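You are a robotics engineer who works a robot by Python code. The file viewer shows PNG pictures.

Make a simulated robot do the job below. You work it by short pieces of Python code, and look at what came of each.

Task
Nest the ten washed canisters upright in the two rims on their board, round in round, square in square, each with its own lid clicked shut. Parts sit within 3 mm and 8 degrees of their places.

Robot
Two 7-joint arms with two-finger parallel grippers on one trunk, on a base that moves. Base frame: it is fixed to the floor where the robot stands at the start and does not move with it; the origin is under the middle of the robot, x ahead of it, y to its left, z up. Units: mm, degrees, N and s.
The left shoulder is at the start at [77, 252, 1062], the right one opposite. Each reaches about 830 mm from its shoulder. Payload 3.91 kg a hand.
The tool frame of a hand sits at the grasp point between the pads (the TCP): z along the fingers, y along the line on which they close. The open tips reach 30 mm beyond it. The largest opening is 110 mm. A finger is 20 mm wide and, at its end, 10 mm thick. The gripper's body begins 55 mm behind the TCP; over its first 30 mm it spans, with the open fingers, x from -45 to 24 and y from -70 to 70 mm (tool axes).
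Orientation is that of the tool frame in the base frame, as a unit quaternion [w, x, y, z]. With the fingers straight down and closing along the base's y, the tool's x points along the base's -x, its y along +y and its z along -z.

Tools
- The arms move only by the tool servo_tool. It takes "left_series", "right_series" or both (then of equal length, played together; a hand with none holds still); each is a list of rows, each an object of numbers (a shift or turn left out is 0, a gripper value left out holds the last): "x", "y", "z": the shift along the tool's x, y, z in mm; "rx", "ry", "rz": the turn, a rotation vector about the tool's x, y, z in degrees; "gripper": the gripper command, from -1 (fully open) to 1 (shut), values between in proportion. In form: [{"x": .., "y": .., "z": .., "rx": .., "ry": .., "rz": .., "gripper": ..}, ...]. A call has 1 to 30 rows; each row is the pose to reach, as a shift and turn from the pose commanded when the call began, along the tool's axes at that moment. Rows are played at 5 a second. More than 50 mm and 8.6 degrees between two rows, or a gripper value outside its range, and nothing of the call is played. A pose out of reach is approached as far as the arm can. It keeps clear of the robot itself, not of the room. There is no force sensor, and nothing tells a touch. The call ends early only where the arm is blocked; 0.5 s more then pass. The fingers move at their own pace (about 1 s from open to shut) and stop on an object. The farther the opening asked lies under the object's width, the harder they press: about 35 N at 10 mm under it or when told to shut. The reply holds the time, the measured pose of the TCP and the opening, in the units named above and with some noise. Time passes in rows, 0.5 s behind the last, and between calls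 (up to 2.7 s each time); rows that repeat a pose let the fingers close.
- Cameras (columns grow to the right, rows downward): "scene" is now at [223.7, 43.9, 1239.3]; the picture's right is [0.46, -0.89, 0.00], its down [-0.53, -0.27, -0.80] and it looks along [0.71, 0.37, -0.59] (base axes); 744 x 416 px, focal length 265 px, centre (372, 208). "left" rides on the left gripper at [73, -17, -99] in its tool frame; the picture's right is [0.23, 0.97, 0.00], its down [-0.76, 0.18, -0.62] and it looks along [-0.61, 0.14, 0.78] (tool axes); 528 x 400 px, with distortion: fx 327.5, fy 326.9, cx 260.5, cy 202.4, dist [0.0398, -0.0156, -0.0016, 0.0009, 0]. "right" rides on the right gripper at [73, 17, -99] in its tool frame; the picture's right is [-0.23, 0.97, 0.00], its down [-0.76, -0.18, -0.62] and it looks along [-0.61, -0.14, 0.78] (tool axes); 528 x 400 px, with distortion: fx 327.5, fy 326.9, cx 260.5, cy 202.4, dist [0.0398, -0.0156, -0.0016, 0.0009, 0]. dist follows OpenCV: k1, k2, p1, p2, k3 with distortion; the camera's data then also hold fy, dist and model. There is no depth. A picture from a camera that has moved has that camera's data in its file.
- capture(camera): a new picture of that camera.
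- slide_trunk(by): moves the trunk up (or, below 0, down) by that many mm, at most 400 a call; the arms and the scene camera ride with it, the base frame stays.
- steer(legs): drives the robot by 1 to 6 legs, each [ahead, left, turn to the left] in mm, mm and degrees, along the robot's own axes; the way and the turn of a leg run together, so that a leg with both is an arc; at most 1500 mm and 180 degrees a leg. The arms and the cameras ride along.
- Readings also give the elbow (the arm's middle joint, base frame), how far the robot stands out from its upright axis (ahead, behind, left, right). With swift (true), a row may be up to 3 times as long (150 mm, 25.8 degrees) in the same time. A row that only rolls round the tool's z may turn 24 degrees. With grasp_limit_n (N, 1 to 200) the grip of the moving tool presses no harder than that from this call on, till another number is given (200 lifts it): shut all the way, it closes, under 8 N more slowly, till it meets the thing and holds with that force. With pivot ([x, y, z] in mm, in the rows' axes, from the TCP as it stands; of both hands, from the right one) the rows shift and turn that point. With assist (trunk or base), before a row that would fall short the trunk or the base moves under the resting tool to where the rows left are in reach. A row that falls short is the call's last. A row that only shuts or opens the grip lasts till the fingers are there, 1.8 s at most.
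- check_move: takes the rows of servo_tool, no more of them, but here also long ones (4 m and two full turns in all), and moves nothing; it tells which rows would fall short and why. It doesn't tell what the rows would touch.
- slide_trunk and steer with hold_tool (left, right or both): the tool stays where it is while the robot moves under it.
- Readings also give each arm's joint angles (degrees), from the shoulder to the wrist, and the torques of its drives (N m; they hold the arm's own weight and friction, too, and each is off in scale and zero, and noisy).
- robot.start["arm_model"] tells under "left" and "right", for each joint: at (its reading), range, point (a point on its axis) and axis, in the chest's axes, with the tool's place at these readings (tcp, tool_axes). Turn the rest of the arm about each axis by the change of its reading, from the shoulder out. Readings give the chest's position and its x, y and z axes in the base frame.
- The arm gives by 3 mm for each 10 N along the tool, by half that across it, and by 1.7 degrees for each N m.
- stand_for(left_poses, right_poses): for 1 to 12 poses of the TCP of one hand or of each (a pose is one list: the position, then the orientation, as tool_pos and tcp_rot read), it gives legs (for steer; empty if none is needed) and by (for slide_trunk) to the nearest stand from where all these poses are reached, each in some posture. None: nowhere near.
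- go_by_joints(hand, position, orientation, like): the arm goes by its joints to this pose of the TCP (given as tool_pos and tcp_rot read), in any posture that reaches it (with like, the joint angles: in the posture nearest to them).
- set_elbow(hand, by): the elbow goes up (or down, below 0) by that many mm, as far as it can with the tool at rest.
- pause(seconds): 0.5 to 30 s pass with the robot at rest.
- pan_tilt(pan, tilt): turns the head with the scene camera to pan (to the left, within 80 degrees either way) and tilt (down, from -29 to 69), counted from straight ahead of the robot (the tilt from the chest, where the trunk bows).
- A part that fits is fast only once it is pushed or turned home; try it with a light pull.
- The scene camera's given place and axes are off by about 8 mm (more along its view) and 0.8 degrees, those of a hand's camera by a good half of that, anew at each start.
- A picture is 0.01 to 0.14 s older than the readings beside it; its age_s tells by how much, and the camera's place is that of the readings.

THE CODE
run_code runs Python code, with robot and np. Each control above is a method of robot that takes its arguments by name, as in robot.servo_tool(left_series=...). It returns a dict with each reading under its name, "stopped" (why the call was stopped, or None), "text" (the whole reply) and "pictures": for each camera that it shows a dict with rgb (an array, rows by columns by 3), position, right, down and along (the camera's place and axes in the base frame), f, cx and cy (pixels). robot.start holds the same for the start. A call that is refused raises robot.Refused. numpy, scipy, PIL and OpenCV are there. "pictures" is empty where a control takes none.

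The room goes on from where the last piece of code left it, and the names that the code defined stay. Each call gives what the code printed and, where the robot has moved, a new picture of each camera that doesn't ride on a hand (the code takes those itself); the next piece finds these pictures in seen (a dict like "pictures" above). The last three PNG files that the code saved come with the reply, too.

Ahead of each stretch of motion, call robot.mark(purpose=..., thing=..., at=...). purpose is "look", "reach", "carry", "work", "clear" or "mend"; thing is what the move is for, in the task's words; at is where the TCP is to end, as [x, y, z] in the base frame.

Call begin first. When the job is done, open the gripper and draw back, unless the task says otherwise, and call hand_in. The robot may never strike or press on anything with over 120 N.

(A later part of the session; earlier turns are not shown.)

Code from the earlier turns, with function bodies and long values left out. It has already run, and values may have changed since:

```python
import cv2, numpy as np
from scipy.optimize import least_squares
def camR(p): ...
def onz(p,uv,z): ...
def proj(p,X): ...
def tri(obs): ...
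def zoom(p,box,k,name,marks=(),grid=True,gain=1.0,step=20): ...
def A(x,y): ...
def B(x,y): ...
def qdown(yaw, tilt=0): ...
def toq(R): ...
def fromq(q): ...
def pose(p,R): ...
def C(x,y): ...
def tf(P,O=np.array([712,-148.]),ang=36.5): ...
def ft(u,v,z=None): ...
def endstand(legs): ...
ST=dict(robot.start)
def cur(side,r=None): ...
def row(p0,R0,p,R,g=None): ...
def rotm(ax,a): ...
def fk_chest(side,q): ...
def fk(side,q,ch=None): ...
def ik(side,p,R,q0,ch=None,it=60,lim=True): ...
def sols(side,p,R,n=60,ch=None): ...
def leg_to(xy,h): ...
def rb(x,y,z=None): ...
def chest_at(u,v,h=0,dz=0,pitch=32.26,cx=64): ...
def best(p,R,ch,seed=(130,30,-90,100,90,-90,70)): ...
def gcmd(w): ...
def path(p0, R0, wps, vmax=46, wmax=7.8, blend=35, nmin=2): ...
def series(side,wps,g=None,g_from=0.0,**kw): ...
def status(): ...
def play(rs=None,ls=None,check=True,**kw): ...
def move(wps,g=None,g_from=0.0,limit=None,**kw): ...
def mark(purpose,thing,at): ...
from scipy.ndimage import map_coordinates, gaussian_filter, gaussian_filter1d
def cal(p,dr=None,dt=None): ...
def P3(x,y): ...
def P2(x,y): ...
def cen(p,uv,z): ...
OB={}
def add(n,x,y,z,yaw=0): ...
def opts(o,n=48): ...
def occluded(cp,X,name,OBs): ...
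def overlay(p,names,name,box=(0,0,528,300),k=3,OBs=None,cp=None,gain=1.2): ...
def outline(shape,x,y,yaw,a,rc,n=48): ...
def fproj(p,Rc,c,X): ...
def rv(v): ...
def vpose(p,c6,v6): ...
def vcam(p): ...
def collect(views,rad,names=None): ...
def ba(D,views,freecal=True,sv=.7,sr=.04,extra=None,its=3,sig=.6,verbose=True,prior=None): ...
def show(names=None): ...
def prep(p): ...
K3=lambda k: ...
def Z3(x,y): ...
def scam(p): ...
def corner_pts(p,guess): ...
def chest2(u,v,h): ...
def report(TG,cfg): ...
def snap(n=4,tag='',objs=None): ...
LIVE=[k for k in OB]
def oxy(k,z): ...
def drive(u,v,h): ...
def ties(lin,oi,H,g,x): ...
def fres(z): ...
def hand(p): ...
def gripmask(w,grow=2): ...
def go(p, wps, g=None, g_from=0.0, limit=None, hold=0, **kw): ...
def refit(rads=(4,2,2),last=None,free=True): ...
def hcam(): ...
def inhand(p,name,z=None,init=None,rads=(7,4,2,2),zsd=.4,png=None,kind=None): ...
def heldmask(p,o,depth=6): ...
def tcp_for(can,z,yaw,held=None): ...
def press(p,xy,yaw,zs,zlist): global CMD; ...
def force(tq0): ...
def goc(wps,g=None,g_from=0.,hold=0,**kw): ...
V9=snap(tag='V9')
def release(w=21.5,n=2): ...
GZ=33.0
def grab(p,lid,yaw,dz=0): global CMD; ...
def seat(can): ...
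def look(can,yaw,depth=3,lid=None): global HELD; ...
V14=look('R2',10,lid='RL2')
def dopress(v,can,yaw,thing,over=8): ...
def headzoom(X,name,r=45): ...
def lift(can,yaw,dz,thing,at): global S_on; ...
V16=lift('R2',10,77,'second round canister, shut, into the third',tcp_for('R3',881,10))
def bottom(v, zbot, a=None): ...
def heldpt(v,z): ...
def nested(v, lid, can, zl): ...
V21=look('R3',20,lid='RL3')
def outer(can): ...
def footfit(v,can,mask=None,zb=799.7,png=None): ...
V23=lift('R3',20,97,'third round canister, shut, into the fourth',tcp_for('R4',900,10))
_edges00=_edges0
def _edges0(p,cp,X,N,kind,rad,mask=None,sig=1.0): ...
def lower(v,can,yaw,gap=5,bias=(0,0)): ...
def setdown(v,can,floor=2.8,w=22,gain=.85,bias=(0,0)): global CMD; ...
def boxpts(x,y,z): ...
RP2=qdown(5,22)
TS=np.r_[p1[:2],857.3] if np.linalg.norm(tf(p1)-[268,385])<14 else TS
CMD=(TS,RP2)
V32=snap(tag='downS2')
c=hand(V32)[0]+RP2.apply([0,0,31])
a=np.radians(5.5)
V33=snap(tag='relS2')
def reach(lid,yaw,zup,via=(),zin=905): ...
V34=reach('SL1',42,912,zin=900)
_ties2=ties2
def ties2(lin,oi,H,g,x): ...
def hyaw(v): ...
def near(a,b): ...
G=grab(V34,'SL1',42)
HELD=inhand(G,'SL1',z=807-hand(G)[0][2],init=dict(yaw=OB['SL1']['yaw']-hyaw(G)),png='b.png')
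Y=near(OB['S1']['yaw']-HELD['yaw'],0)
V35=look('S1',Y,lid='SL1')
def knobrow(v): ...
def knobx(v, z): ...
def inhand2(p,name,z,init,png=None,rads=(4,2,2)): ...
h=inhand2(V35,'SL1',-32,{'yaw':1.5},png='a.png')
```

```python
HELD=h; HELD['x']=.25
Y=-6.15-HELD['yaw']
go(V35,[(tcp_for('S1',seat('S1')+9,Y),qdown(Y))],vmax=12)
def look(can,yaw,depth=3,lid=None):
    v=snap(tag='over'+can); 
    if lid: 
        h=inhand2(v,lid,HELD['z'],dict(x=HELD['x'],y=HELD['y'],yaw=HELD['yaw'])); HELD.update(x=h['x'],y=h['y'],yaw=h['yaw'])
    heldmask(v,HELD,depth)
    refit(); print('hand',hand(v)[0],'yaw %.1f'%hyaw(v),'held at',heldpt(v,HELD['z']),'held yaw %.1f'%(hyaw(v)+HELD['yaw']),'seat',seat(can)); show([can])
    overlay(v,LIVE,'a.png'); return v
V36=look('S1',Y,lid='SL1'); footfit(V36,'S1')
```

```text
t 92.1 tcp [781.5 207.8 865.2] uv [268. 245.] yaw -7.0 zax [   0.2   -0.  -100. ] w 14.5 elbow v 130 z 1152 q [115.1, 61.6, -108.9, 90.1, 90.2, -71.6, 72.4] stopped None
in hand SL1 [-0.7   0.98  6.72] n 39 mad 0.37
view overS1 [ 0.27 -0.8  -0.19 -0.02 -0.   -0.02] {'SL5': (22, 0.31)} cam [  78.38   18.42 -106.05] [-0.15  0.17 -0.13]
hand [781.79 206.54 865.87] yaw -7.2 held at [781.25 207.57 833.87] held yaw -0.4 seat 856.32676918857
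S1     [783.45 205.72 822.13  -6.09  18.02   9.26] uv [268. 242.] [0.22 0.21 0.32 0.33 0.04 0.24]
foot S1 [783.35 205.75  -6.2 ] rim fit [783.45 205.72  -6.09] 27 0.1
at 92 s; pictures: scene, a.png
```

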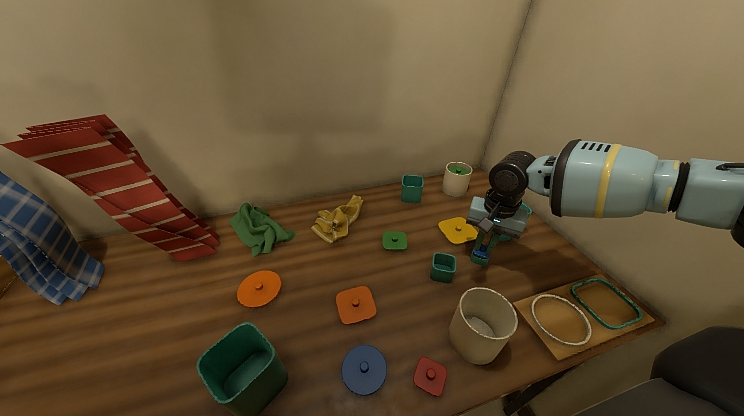

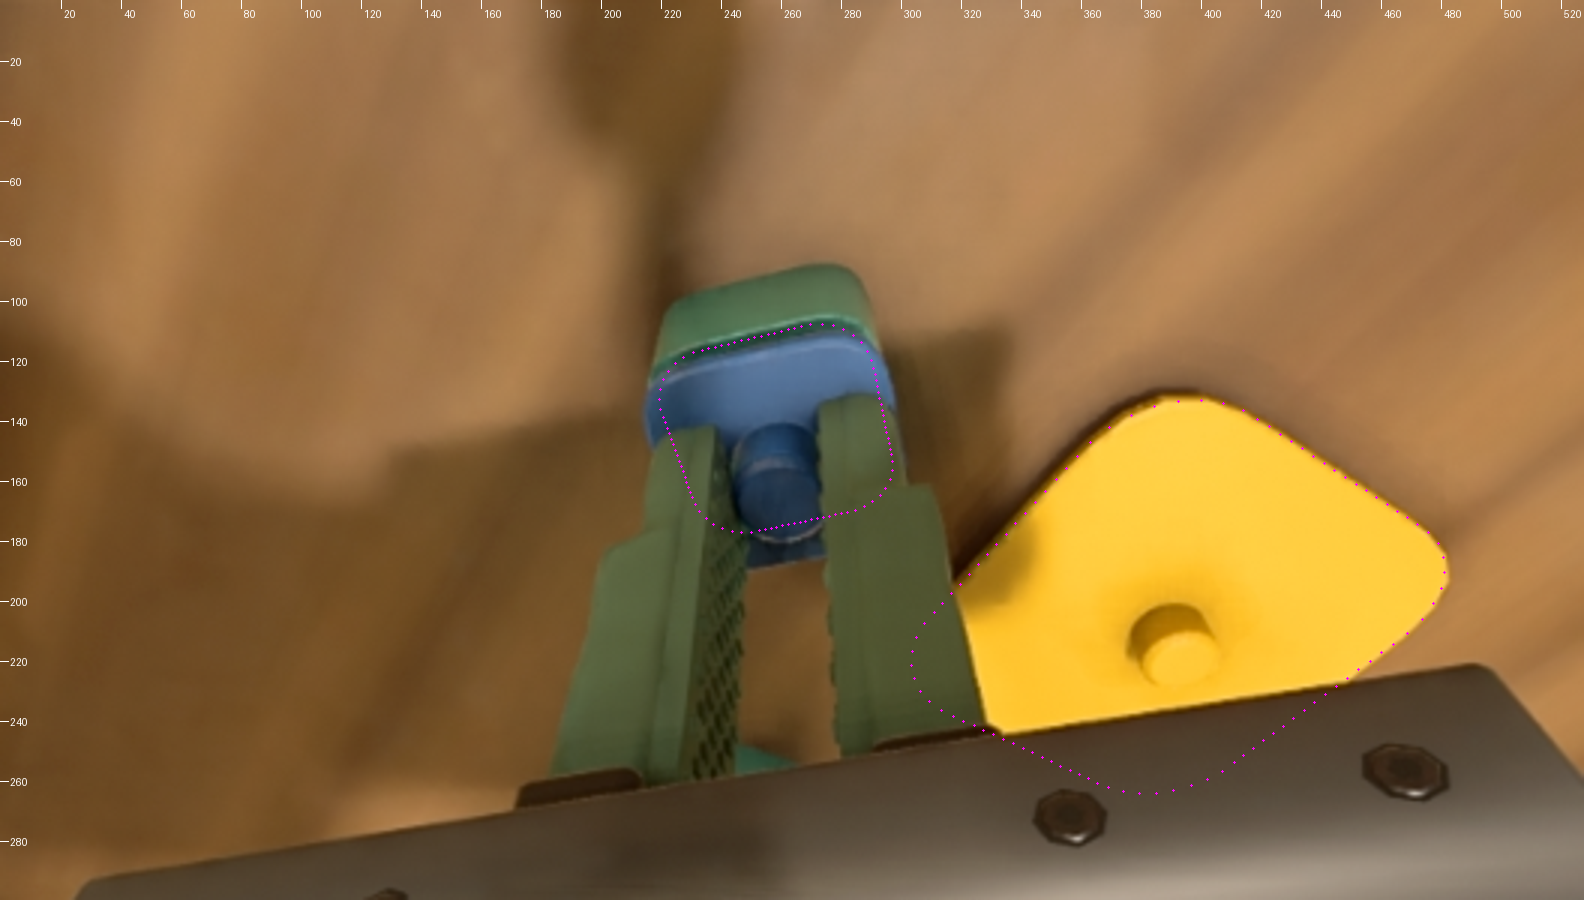

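```python
HELD.update(x=.25,y=.29,yaw=.9)
def dopress(v,can,yaw,thing,over=8,gain=.75):
    s=seat(can); h0=hand(v)[0]; d=np.array([OB[can]['x'],OB[can]['y']])-heldpt(v,HELD['z']-5)[:2]; print('shift',d)
    t=np.r_[h0[:2]+d*gain,s]; mark('work',thing,t); tq0=np.array(ST['right_joint torques']); h=h0[2]-s
    zl=[z for z in (h*.5+4 if h>16 else None,7.5,4,0,-over/2,-over) if z is not None]
    press(v,t,yaw,s,zl); print('force',force(tq0))
    w=snap(tag='pressed'+can,objs=[k for k in LIVE if k!=can]); heldmask(w,HELD,OB[can]['z']-798); refit(); print('hand',hand(w)[0],'held',heldpt(w,HELD['z']),'can',oxy(can,OB[can]['z']+2.2))
    uv=proj(hcam(),np.r_[opts(HELD)[0],opts(dict(HELD,z=HELD['z']-OB[can]['z']+798))[0]]); lo=np.maximum(uv.min(0)-25,0).astype(int); hi=np.minimum(uv.max(0)+25,[528,400]).astype(int)
    zoom(w,(lo[0],lo[1],hi[0],hi[1]),int(1000/(hi-lo).max()),'a.png',gain=1.2,marks=[proj(hcam(),opts(HELD)[0])])
    headzoom(t-[0,0,45],'b.png'); return w
V37=dopress(V36,'S1',Y,'press the lid on the smallest square canister',gain=.65)
```

```text
shift [ 1.35 -1.03]
t 93.2 tcp [784.3 207.1 857.2] uv [269. 242.] yaw -7.0 zax [   0.2   -0.  -100. ] w 14.5 elbow v 130 z 1148 q [113.6, 60.9, -108.7, 88.5, 90.1, -70.6, 71.7] stopped None
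force [  1.51   3.74 -16.27]
view pressedS1 [-0.17 -0.21 -0.24 -0.01  0.01 -0.  ] {'SL5': (20, 0.22)} cam [  78.38   18.41 -106.04] [-0.15  0.17 -0.13]
hand [783.26 206.31 857.18] held [783.63 206.55 825.18] can [783.46 205.73 824.35]
at 93 s; pictures: scene, a.png, b.png
```

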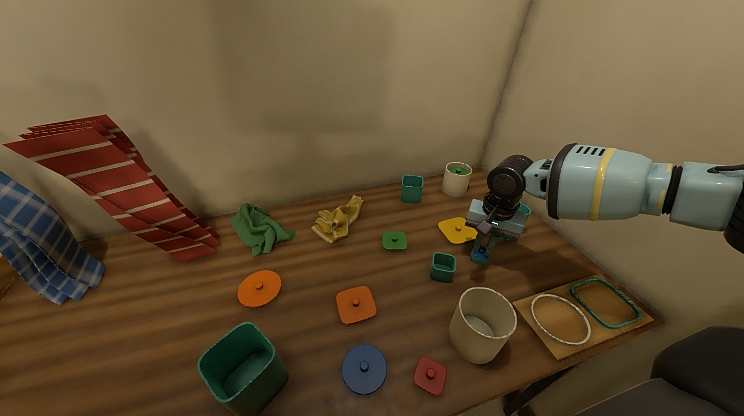

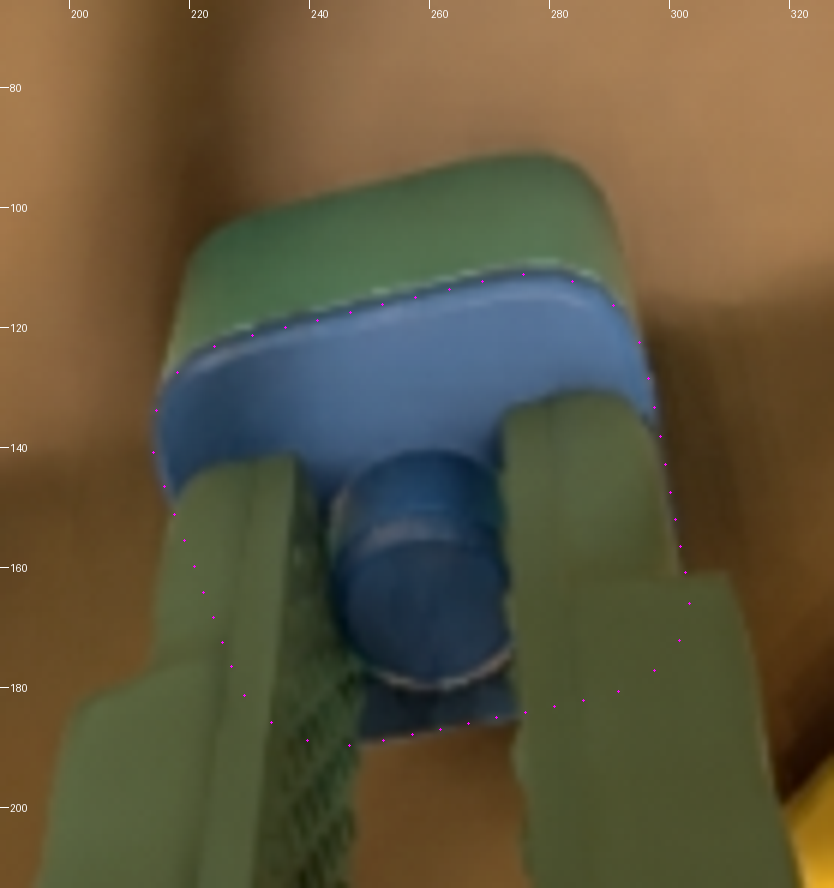

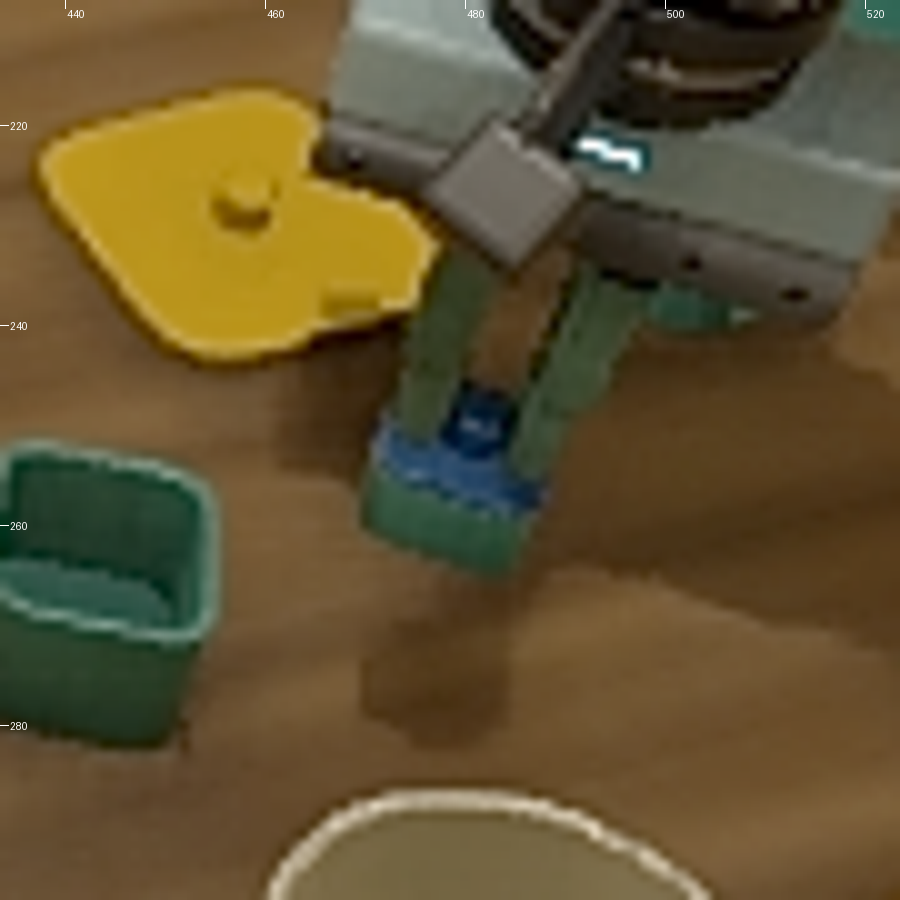

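```python
Y2=OB['S2@']['yaw']-HELD['yaw']
V38=lift('S1',Y,58,'smallest square canister, shut, into the next',tcp_for('S2@',860,Y2))
bottom(V38,-(S_on-799.7)); bottom(V37,-(S_on-799.7))
```

```text
t 94.7 tcp [784.3 207.4 913.6] uv [270. 243.] yaw -7.0 zax [   0.2   -0.  -100. ] w 14.5 elbow v 125 z 1168 q [119.1, 63.1, -106.5, 91.7, 91.8, -77.8, 72.2] stopped None
view liftS1 [-0.02  0.05 -0.18 -0.    0.01  0.  ] {'SL5': (37, 0.19)} cam [  78.38   18.42 -106.04] [-0.15  0.17 -0.13]
hand [783.52 206.24 914.53]
foot in hand [0.44 0.18] lid 0.25 0.29 26 0.12
foot in hand [0.44 0.28] lid 0.25 0.29 26 0.09
at 95 s; pictures: scene, a.png, b.png
```

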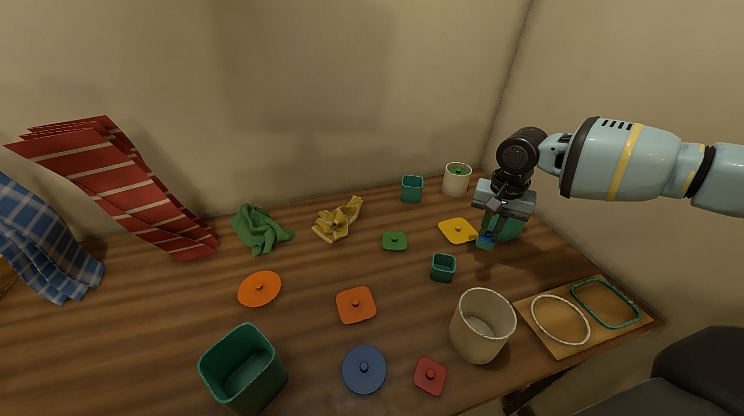

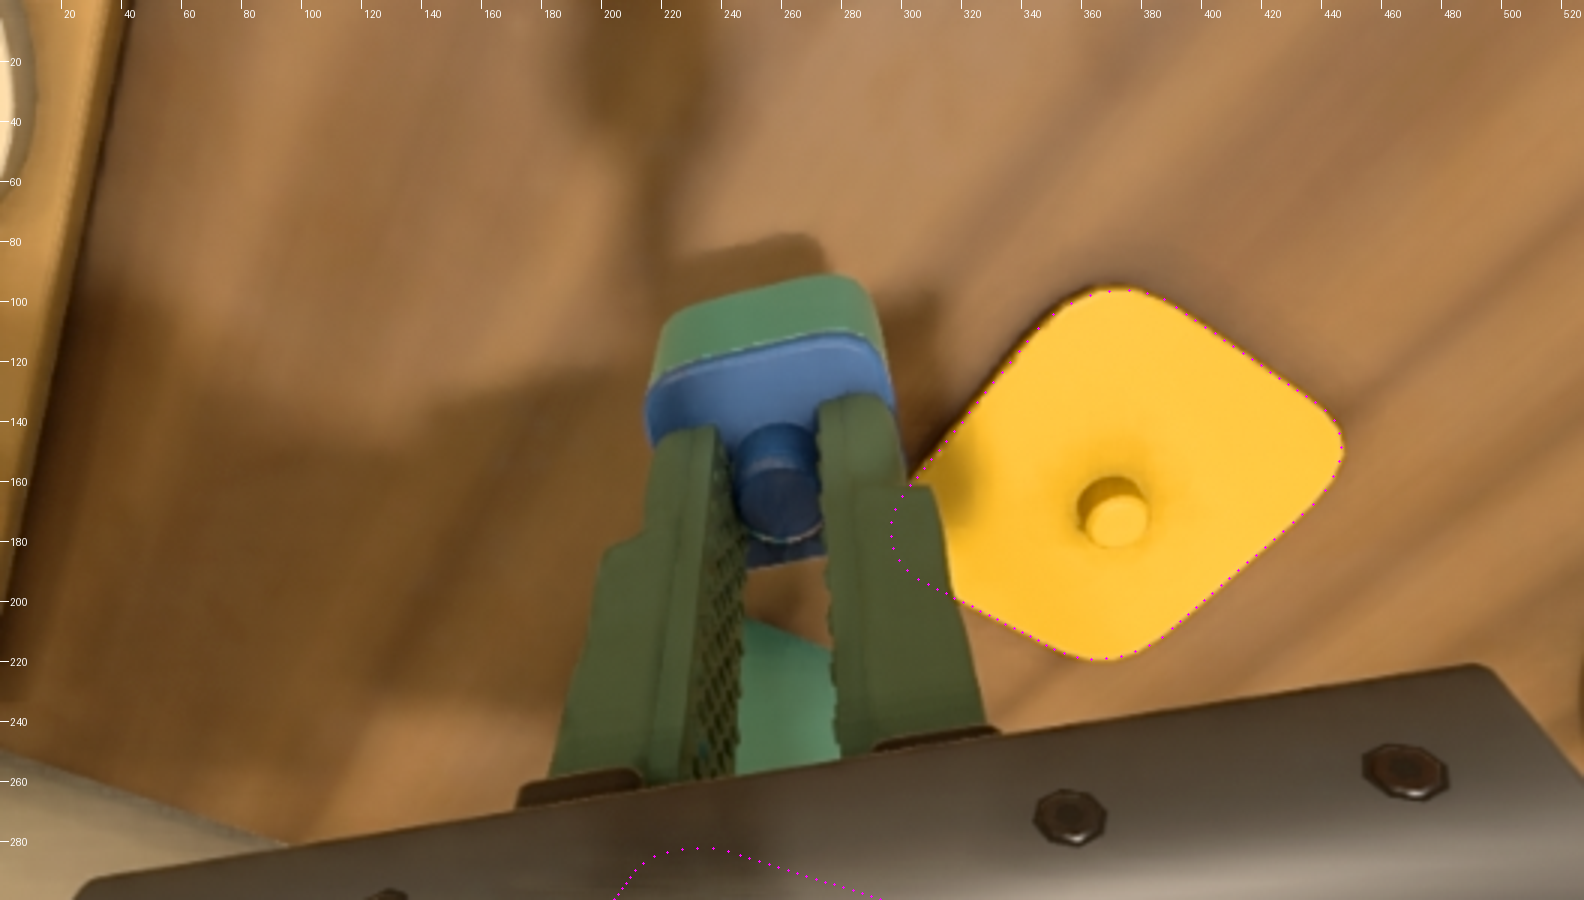

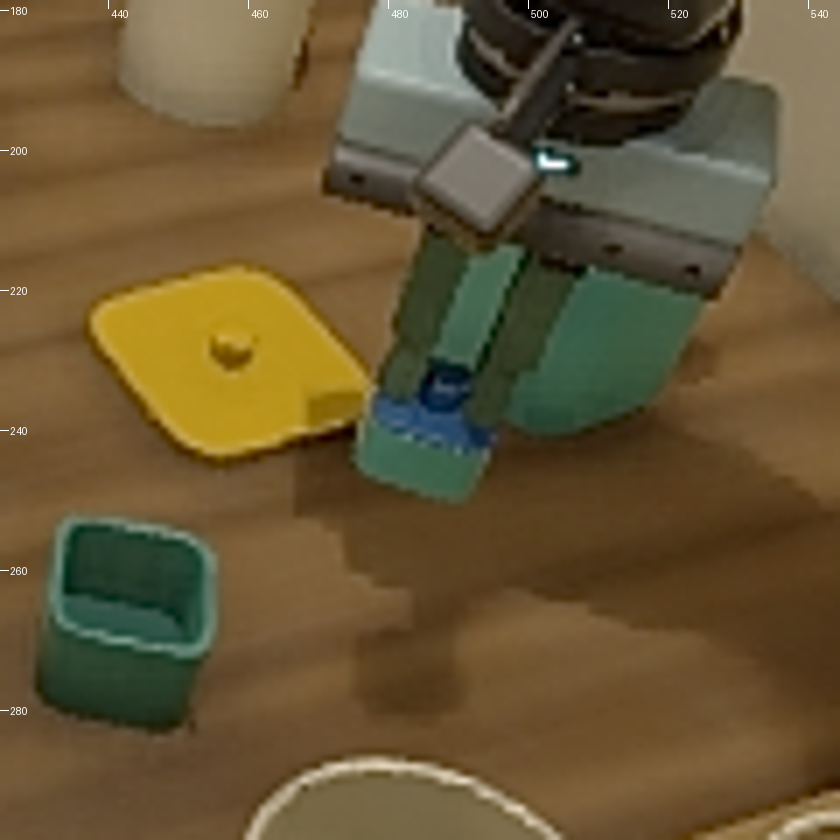

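```python
HELD.update(x=.35,y=.24)
def carry(v,can,yaw,z,vmax=32,lead=1.2):
    p0=hand(v)[0] if v is not None else cur('right')[0]; t=tcp_for(can,z,yaw); d=t[:2]-p0[:2]; d/=np.linalg.norm(d)
    t[:2]-=d*lead
    go(v,[(np.r_[t[:2]-d*20,max(p0[2],z+3)],qdown(yaw)),(t,qdown(yaw))],vmax=vmax)
carry(V38,'S2@',Y2,909)
V39=look('S2@',Y2,26); footfit(V39,'S2@')
```

```text
t 96.1 tcp [707.1 290.7 907.6] uv [257. 356.] yaw 5.3 zax [   0.4    0.  -100. ] w 14.5 elbow v 158 z 1175 q [119.0, 54.1, -107.6, 101.5, 89.8, -76.0, 78.6] stopped None
view overS2@ [-0.15 -0.   -0.26 -0.01  0.01  0.01] {'SL3': (48, 0.18), 'S2@': (25, 0.21)} cam [  78.38   18.42 -106.02] [-0.15  0.17 -0.13]
hand [706.64 289.85 908.63] yaw 5.3 held at [707.06 290.11 876.63] held yaw 6.2 seat 876.6435355701403
S2@    [707.35 290.14 842.44   5.17  24.42  12.01] uv [257. 355.] [0.31 0.25 0.18 0.52 0.05 0.25]
foot S2@ [707.41 289.99   4.64] rim fit [707.35 290.14   5.17] 26 0.11
at 96 s; pictures: scene, a.png
```

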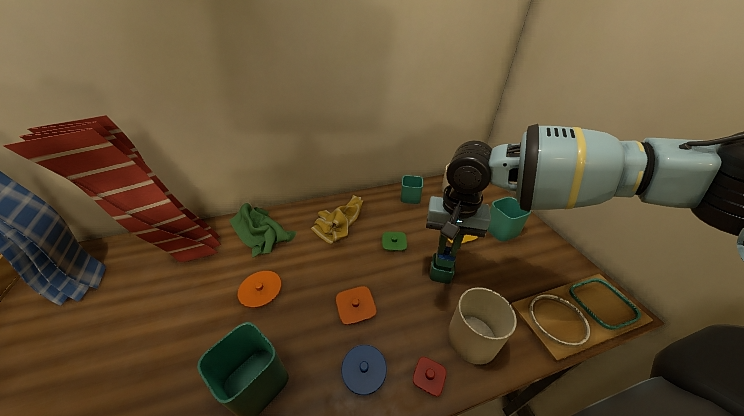

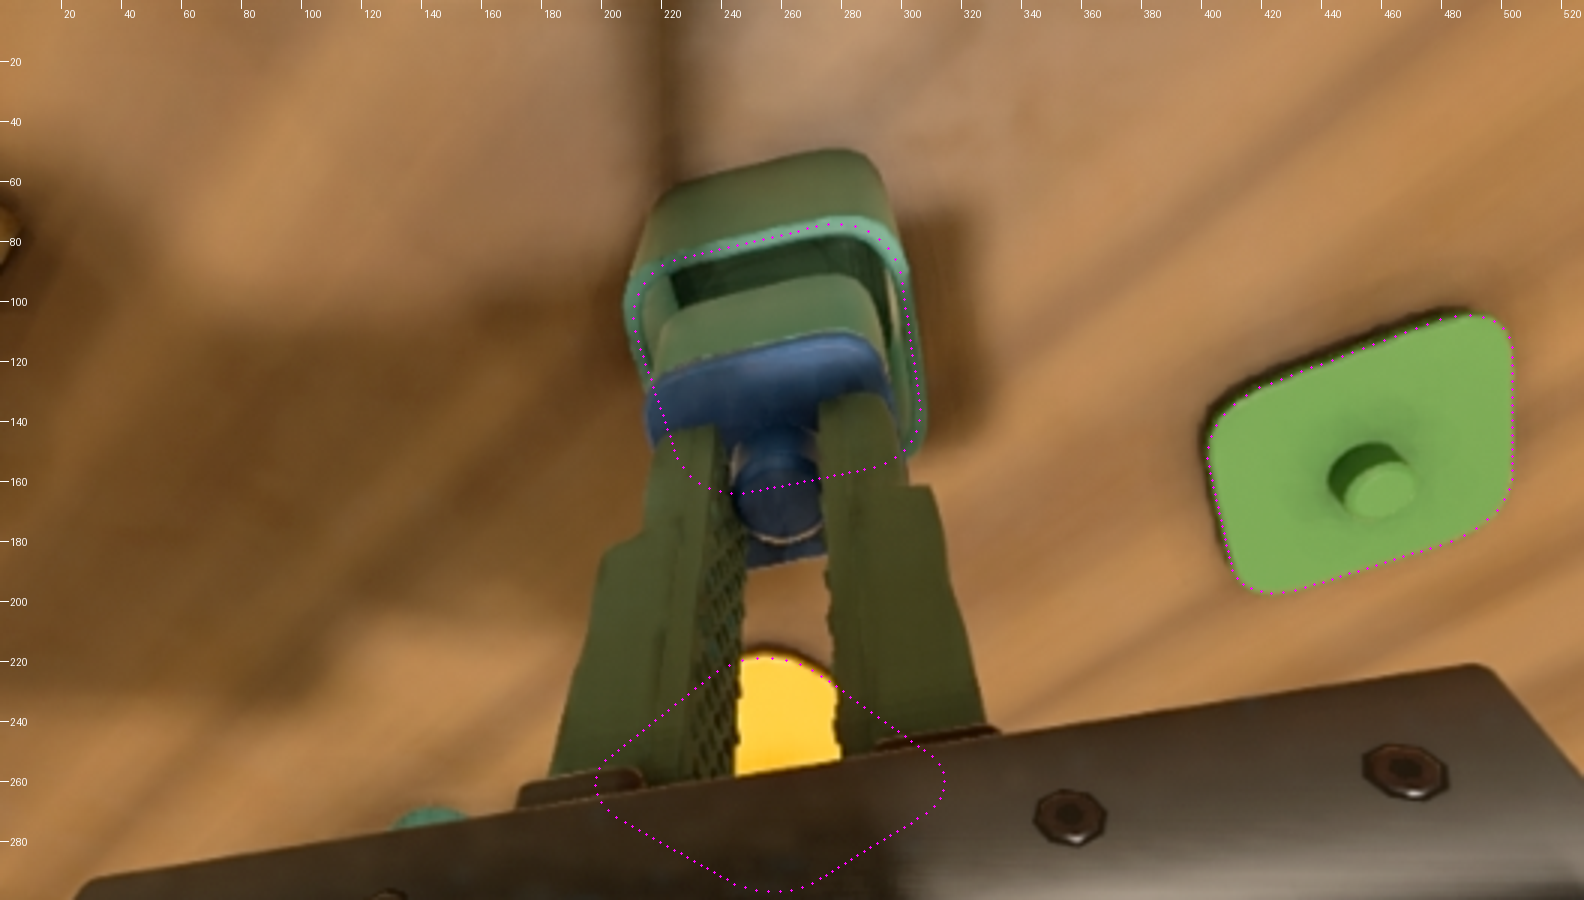

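```python
Y2=5.0-HELD['yaw']
V40=lower(V39,'S2@',Y2,gap=3)
```

```text
t 97.5 tcp [708.2 290.7 863.5] uv [258. 355.] yaw 3.7 zax [   0.    0. -100.] w 14.5 elbow v 163 z 1152 q [113.8, 52.7, -108.3, 98.9, 86.8, -71.7, 79.9] stopped None
view inS2@ [-0.06  0.2  -0.52  0.    0.01  0.02] {'SL3': (20, 0.28), 'S2@': (23, 0.43)} cam [  78.38   18.43 -105.89] [-0.15  0.17 -0.13]
hand [707.74 290.33 863.96] want [706.89 289.87 859.98] foot [708.06 290.6  820.85]
S2@    [707.22 290.13 842.48   5.17  24.44  11.92] uv [257. 355.] [0.29 0.24 0.18 0.43 0.05 0.24]
at 98 s; pictures: scene, a.png
```

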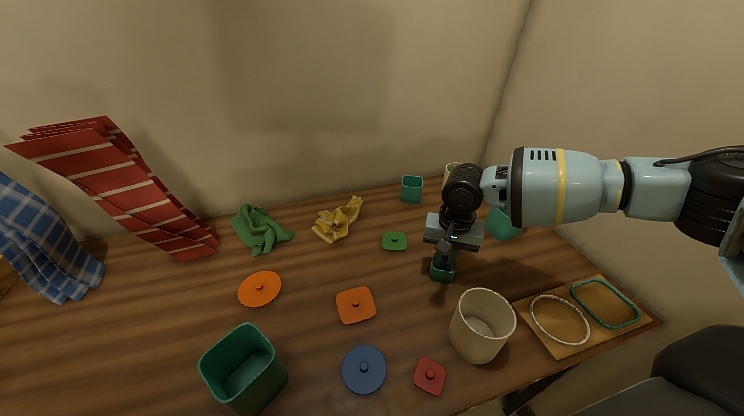

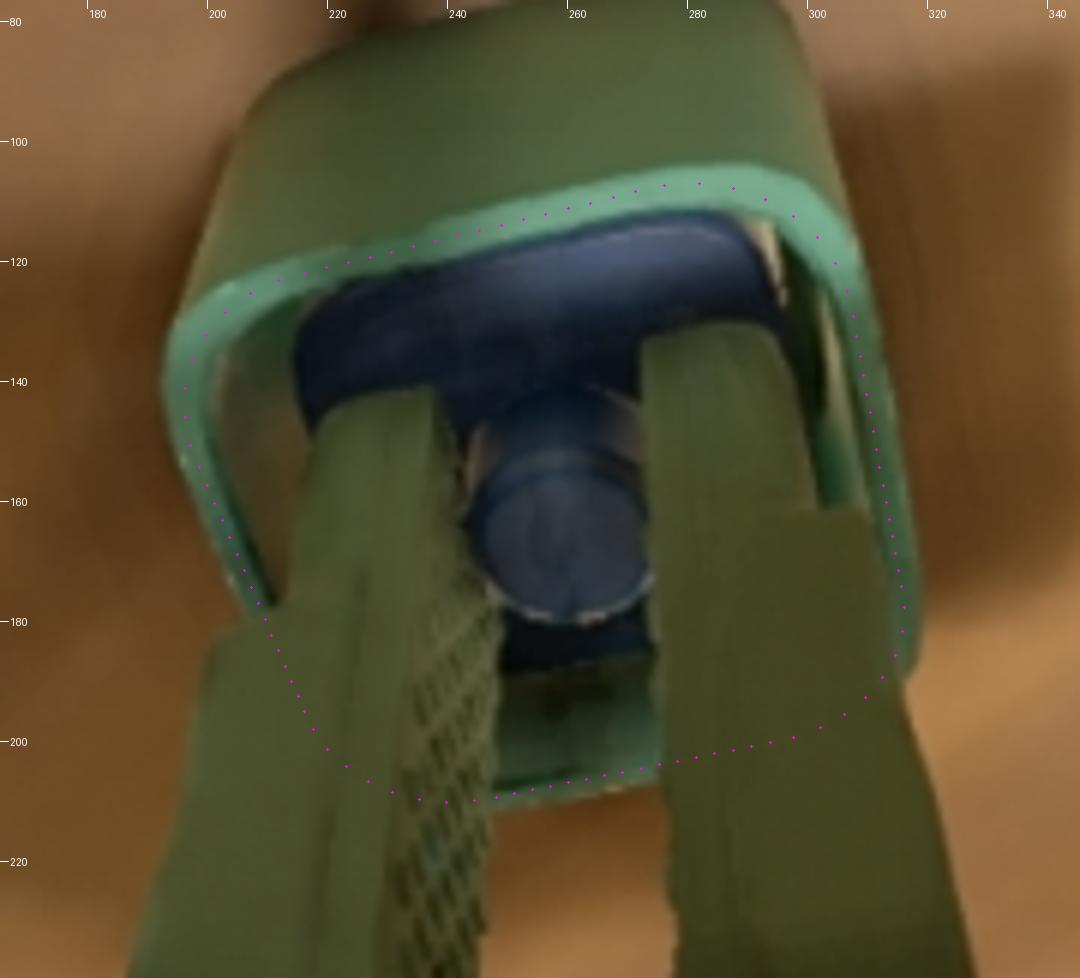

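```python
def setdown(v,can,floor=2.8,gain=.5,bias=(0,0),w=None):
    global CMD
    p0,R0=hand(v); foot=heldpt(v,-(S_on-799.7)*.85); d=(np.array([OB[can]['x'],OB[can]['y']])+bias-foot[:2])*gain
    t=np.r_[p0[:2]+d,S_on+floor-1.3]; print('shift',d)
    rs=[row(p0,R0,np.r_[t[:2],p0[2]-1.5],R0),row(p0,R0,t,R0)]
    if w: rs+=[rs[-1],dict(rs[-1],gripper=gcmd(w))]
    play(rs); CMD=(t,R0)
setdown(V40,'S2@',w=21)
V41=snap(tag='set S2'); refit(); nested(V41,'SL1','S2@',827.7); print(heldpt(V41,-32))
```

```text
shift [-0.42 -0.24]
t 99.0 tcp [707.6 290.2 861.7] uv [257. 355.] yaw 3.7 zax [  -0.     0.2 -100. ] w 21.4 elbow v 161 z 1154 q [113.4, 52.7, -108.2, 98.8, 86.5, -71.3, 80.0] stopped None
view set S2 [-0.79 -0.11 -0.44  0.    0.02  0.01] {'SL3': (19, 0.13), 'S2@': (21, 0.37)} cam [  78.4    18.42 -105.8 ] [-0.15  0.16 -0.13]
inner minus outer: 0.50 0.60 yaw -1.6 outer moved 0.02 0.40 [(np.int64(16), np.float64(0.09)), (np.int64(43), np.float64(0.25))]
[707.42 290.52 829.09]
at 99 s; pictures: scene, n.png
```

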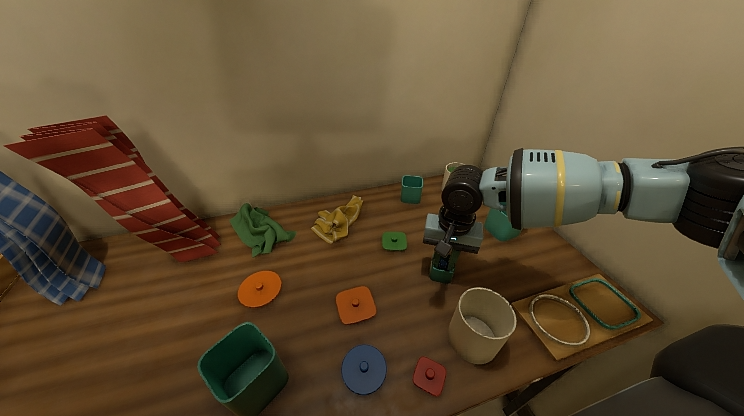

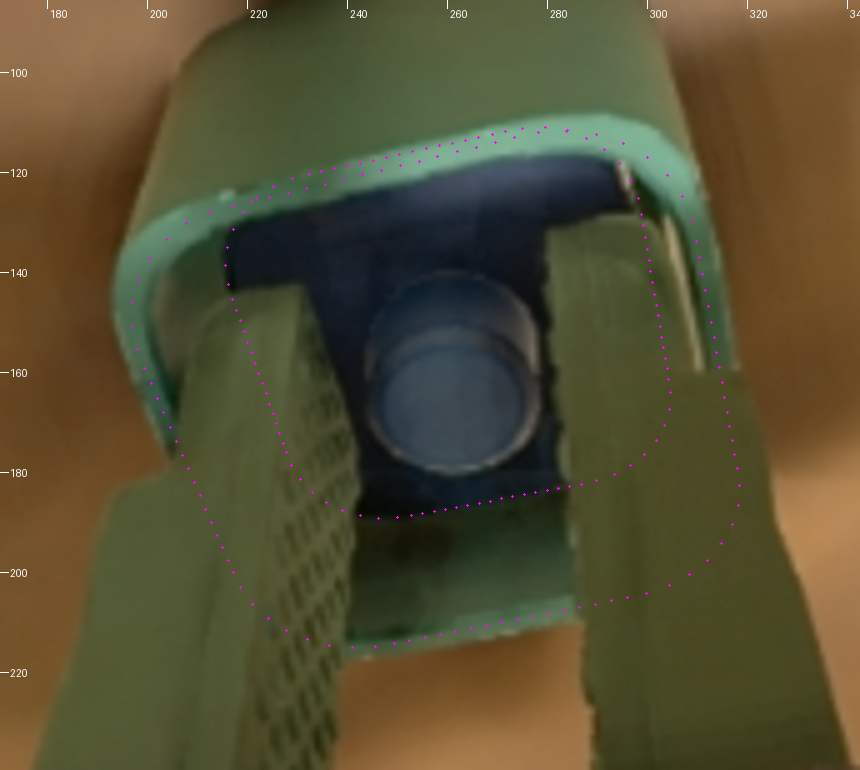

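```python
def ties2(lin,oi,H,g,x):
    _ties2(lin,oi,H,g,x)
    if 'S2@' in oi:
        lin([oi['S2@']+2,oi['R2']+2],[1,-1],0,.3); lin([oi['S2@']+4],[1],24.42,.05); lin([oi['S2@']+5],[1],12.,.3)
mark('clear','smallest square canister',CMD[0]+[0,0,45])
mark('reach','lid of the second square canister',oxy('SL2',840))
V42=reach('SL2',-28,915,via=[(ft(190,440,945),qdown(-12))],zin=935)
headzoom(oxy('SL2',900),'b.png',80)
```

```text
t 102.4 tcp [478.4 279.  862.2] uv [ 66. 482.] yaw -27.8 zax [   0.2    0.1 -100. ] w 30.4 elbow v 190 z 1146 q [112.1, 46.3, -113.4, 137.7, 70.0, -74.8, 159.1] stopped None
view reachSL2 [ 0.27 -0.32 -0.38 -0.   -0.   -0.  ] {'SL2': (31, 0.61)} cam [  78.33   18.44 -106.14] [-0.16  0.16 -0.13]
[478.72 278.37 861.48] [479.37 279.32 840.  ]
SL2    [479.37 279.32 807.56  -6.9   25.67  11.97] uv [ 67. 482.] [0.26 0.26 0.45 0.53 0.1  0.62]
at 102 s; pictures: scene, a.png, b.png
```

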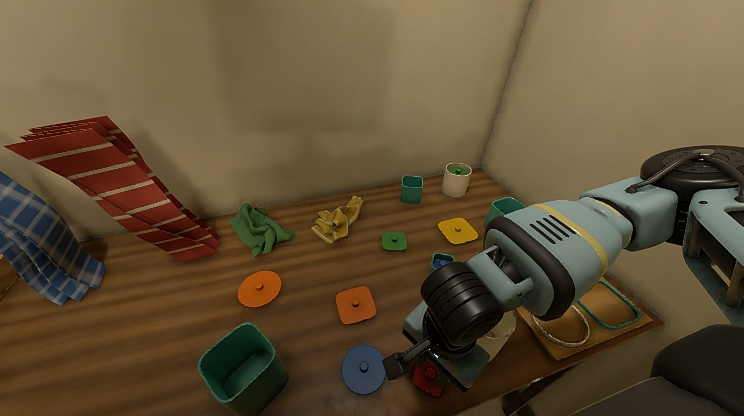

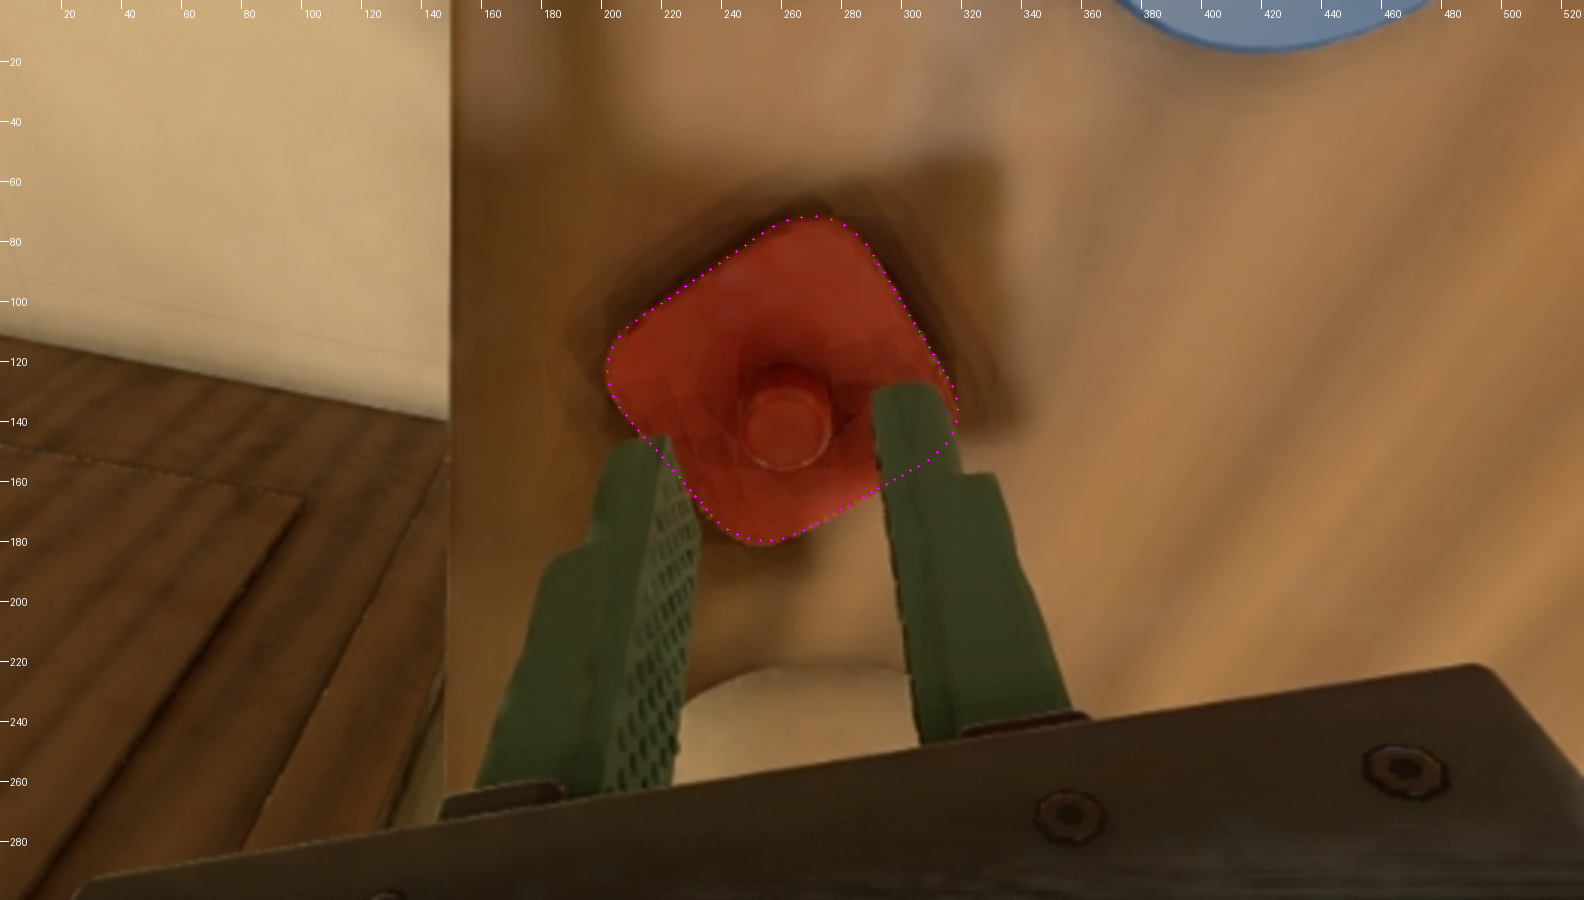

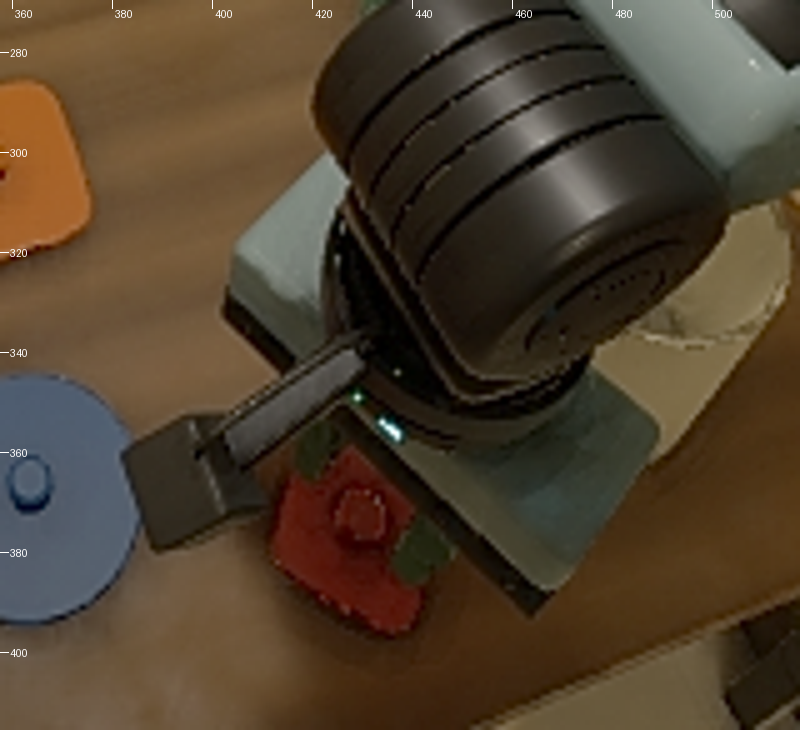

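```python
def take(v,lid,yaw):
    global HELD,G
    G=grab(v,lid,yaw); z=min(807.2-hand(G)[0][2],-32.)
    HELD=inhand2(G,lid,z,dict(yaw=OB[lid]['yaw']-hyaw(G)),png='b.png'); print('z',z,'expected yaw',OB[lid]['yaw']-hyaw(G),'knob',knobx(G,z)[1]-.6)
    assert 13<ST['right_width']<16.5
def tolid(can,yaw,zup,via=(),thing='',lead=1.2,zin=None,h=20):
    t=tcp_for(can,seat(can)+h,yaw); mark('carry',thing,t-[0,0,h])
    prev=via[-1][0] if via else CMD[0]; d=t[:2]-prev[:2]; d/=np.linalg.norm(d); t[:2]-=d*lead
    goc([(np.r_[CMD[0][:2],zup],CMD[1])]+list(via)+[(np.r_[t[:2],zin or t[2]+25],qdown(yaw)),(t,qdown(yaw))],vmax=44,blend=25)
take(V42,'SL2',-28)
Y=near(OB['S2@']['yaw']-HELD['yaw'],-20); print(Y)
tolid('S2@',Y,958,via=[(ft(195,430,952),qdown(-20))],thing='lid of the second square canister')
V43=look('S2@',Y,lid='SL2'); footfit(V43,'S2@')
```

```text
t 103.7 tcp [480.8 281.3 838.7] uv [ 70. 483.] yaw -27.7 zax [  -0.5   -0.3 -100. ] w 14.3 elbow v 189 z 1132 q [109.2, 45.9, -114.5, 135.2, 67.4, -73.2, 158.0] stopped None
hand [480.71 280.09 839.6 ]
in hand SL2 [-0.96  0.41 20.57] n 58 mad 0.50
z -32.39616581420648 expected yaw 20.945966563188264 knob -0.842805655991356
-15.439117644265991
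t 106.4 tcp [706.7 291.5 896.7] uv [257. 356.] yaw -15.5 zax [  -0.8    0.3 -100. ] w 14.2 elbow v 158 z 1165 q [115.9, 53.8, -105.9, 100.2, 89.0, -75.5, 98.6] stopped None
in hand SL2 [-1.43  0.31 20.67] n 58 mad 0.34
view overS2@ [ 0.26 -0.41  0.07 -0.01 -0.01 -0.01] {'SL3': (29, 0.11)} cam [  78.31   18.47 -106.15] [-0.16  0.16 -0.13]
hand [707.01 290.82 897.52] yaw -15.4 held at [705.43 291.61 865.14] held yaw 5.3 seat 877.5692146214335
S2@    [707.31 290.27 842.97   5.14  24.45  11.85] uv [257. 355.] [0.26 0.23 0.42 0.37 0.04 0.22]
foot S2@ [707.49 290.43   4.86] rim fit [707.31 290.27   5.14] 35 0.2
at 106 s; pictures: scene, b.png, a.png
```

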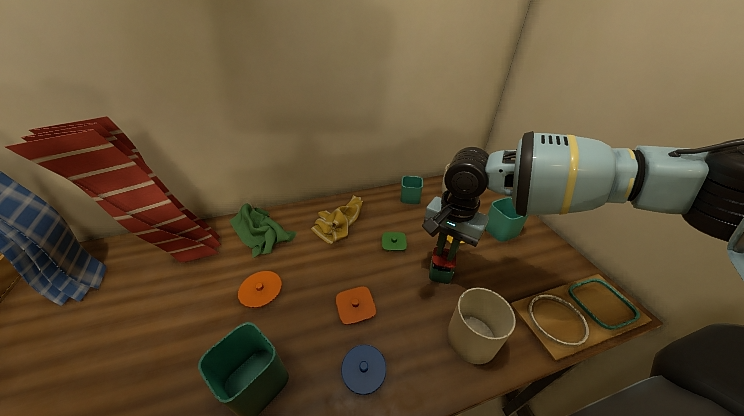

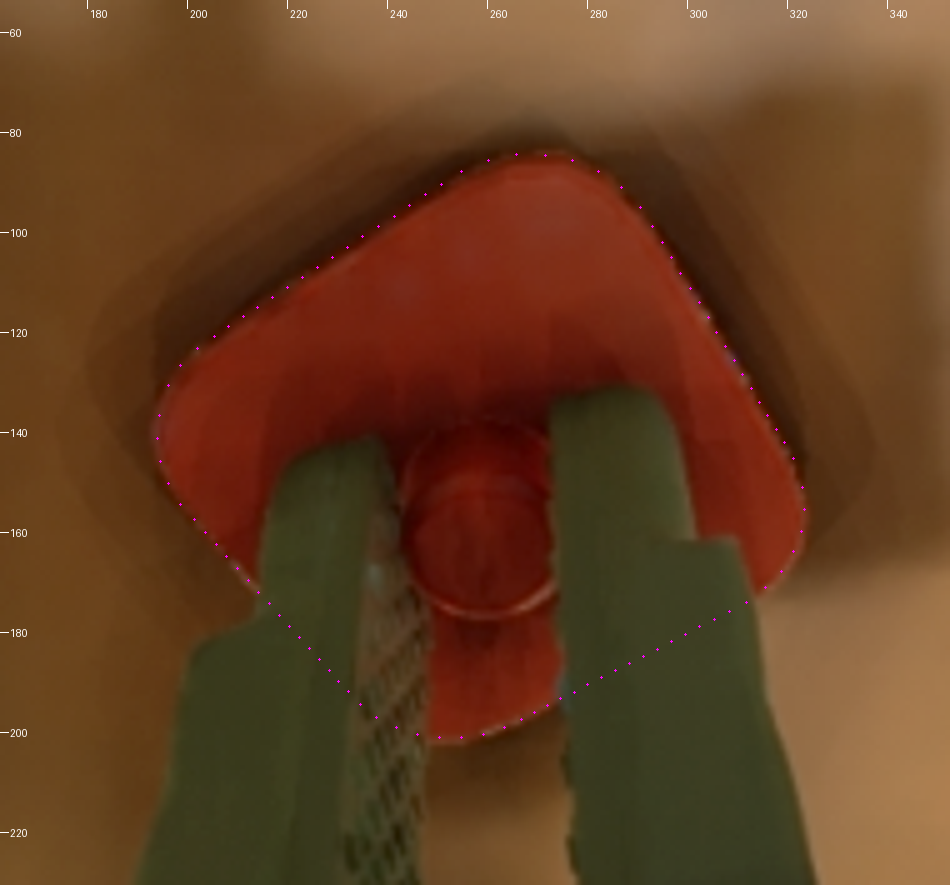

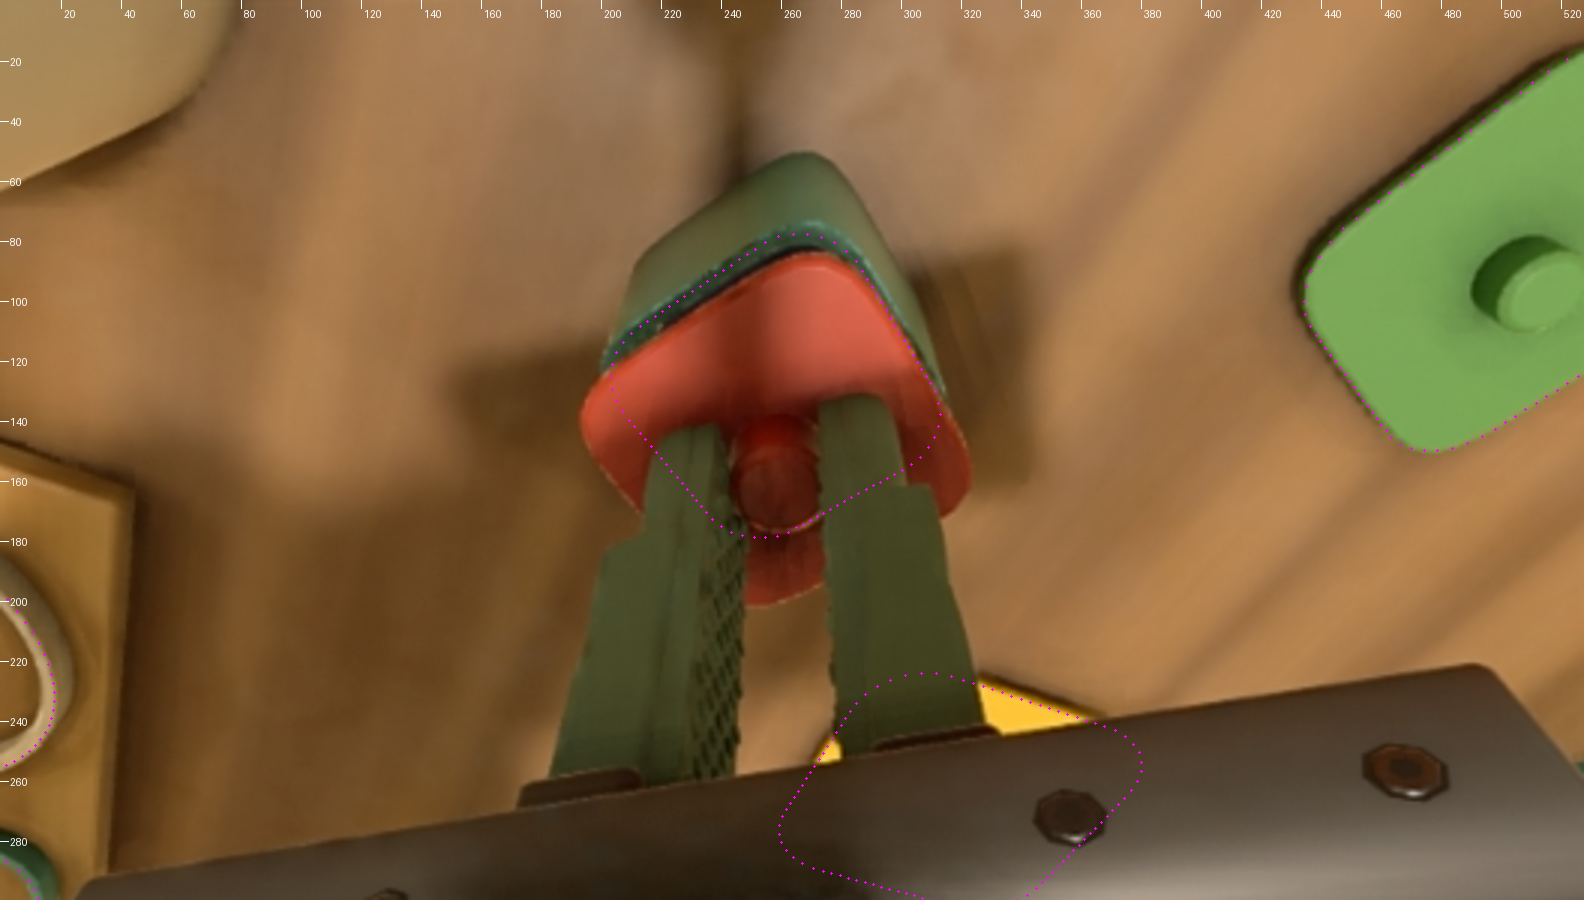

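```python
HELD.update(x=-1.15,y=.3)
V44=dopress(V43,'S2@',Y,'press the lid on the second square canister',gain=.8)
```

```text
shift [ 1.66 -1.28]
t 107.8 tcp [708.7 290.5 877.4] uv [258. 354.] yaw -15.3 zax [   0.6    0.1 -100. ] w 14.2 elbow v 159 z 1159 q [116.1, 53.1, -108.8, 99.4, 88.0, -72.7, 98.7] stopped None
force [  1.82   3.73 -19.36]
view pressedS2@ [ 0.21 -0.17  0.12 -0.   -0.01 -0.01] {'SL3': (23, 0.12)} cam [  78.29   18.48 -106.15] [-0.16  0.16 -0.13]
hand [708.92 289.61 877.86] held [707.99 290.19 845.46] can [707.31 290.3  845.17]
at 108 s; pictures: scene, a.png, b.png
```

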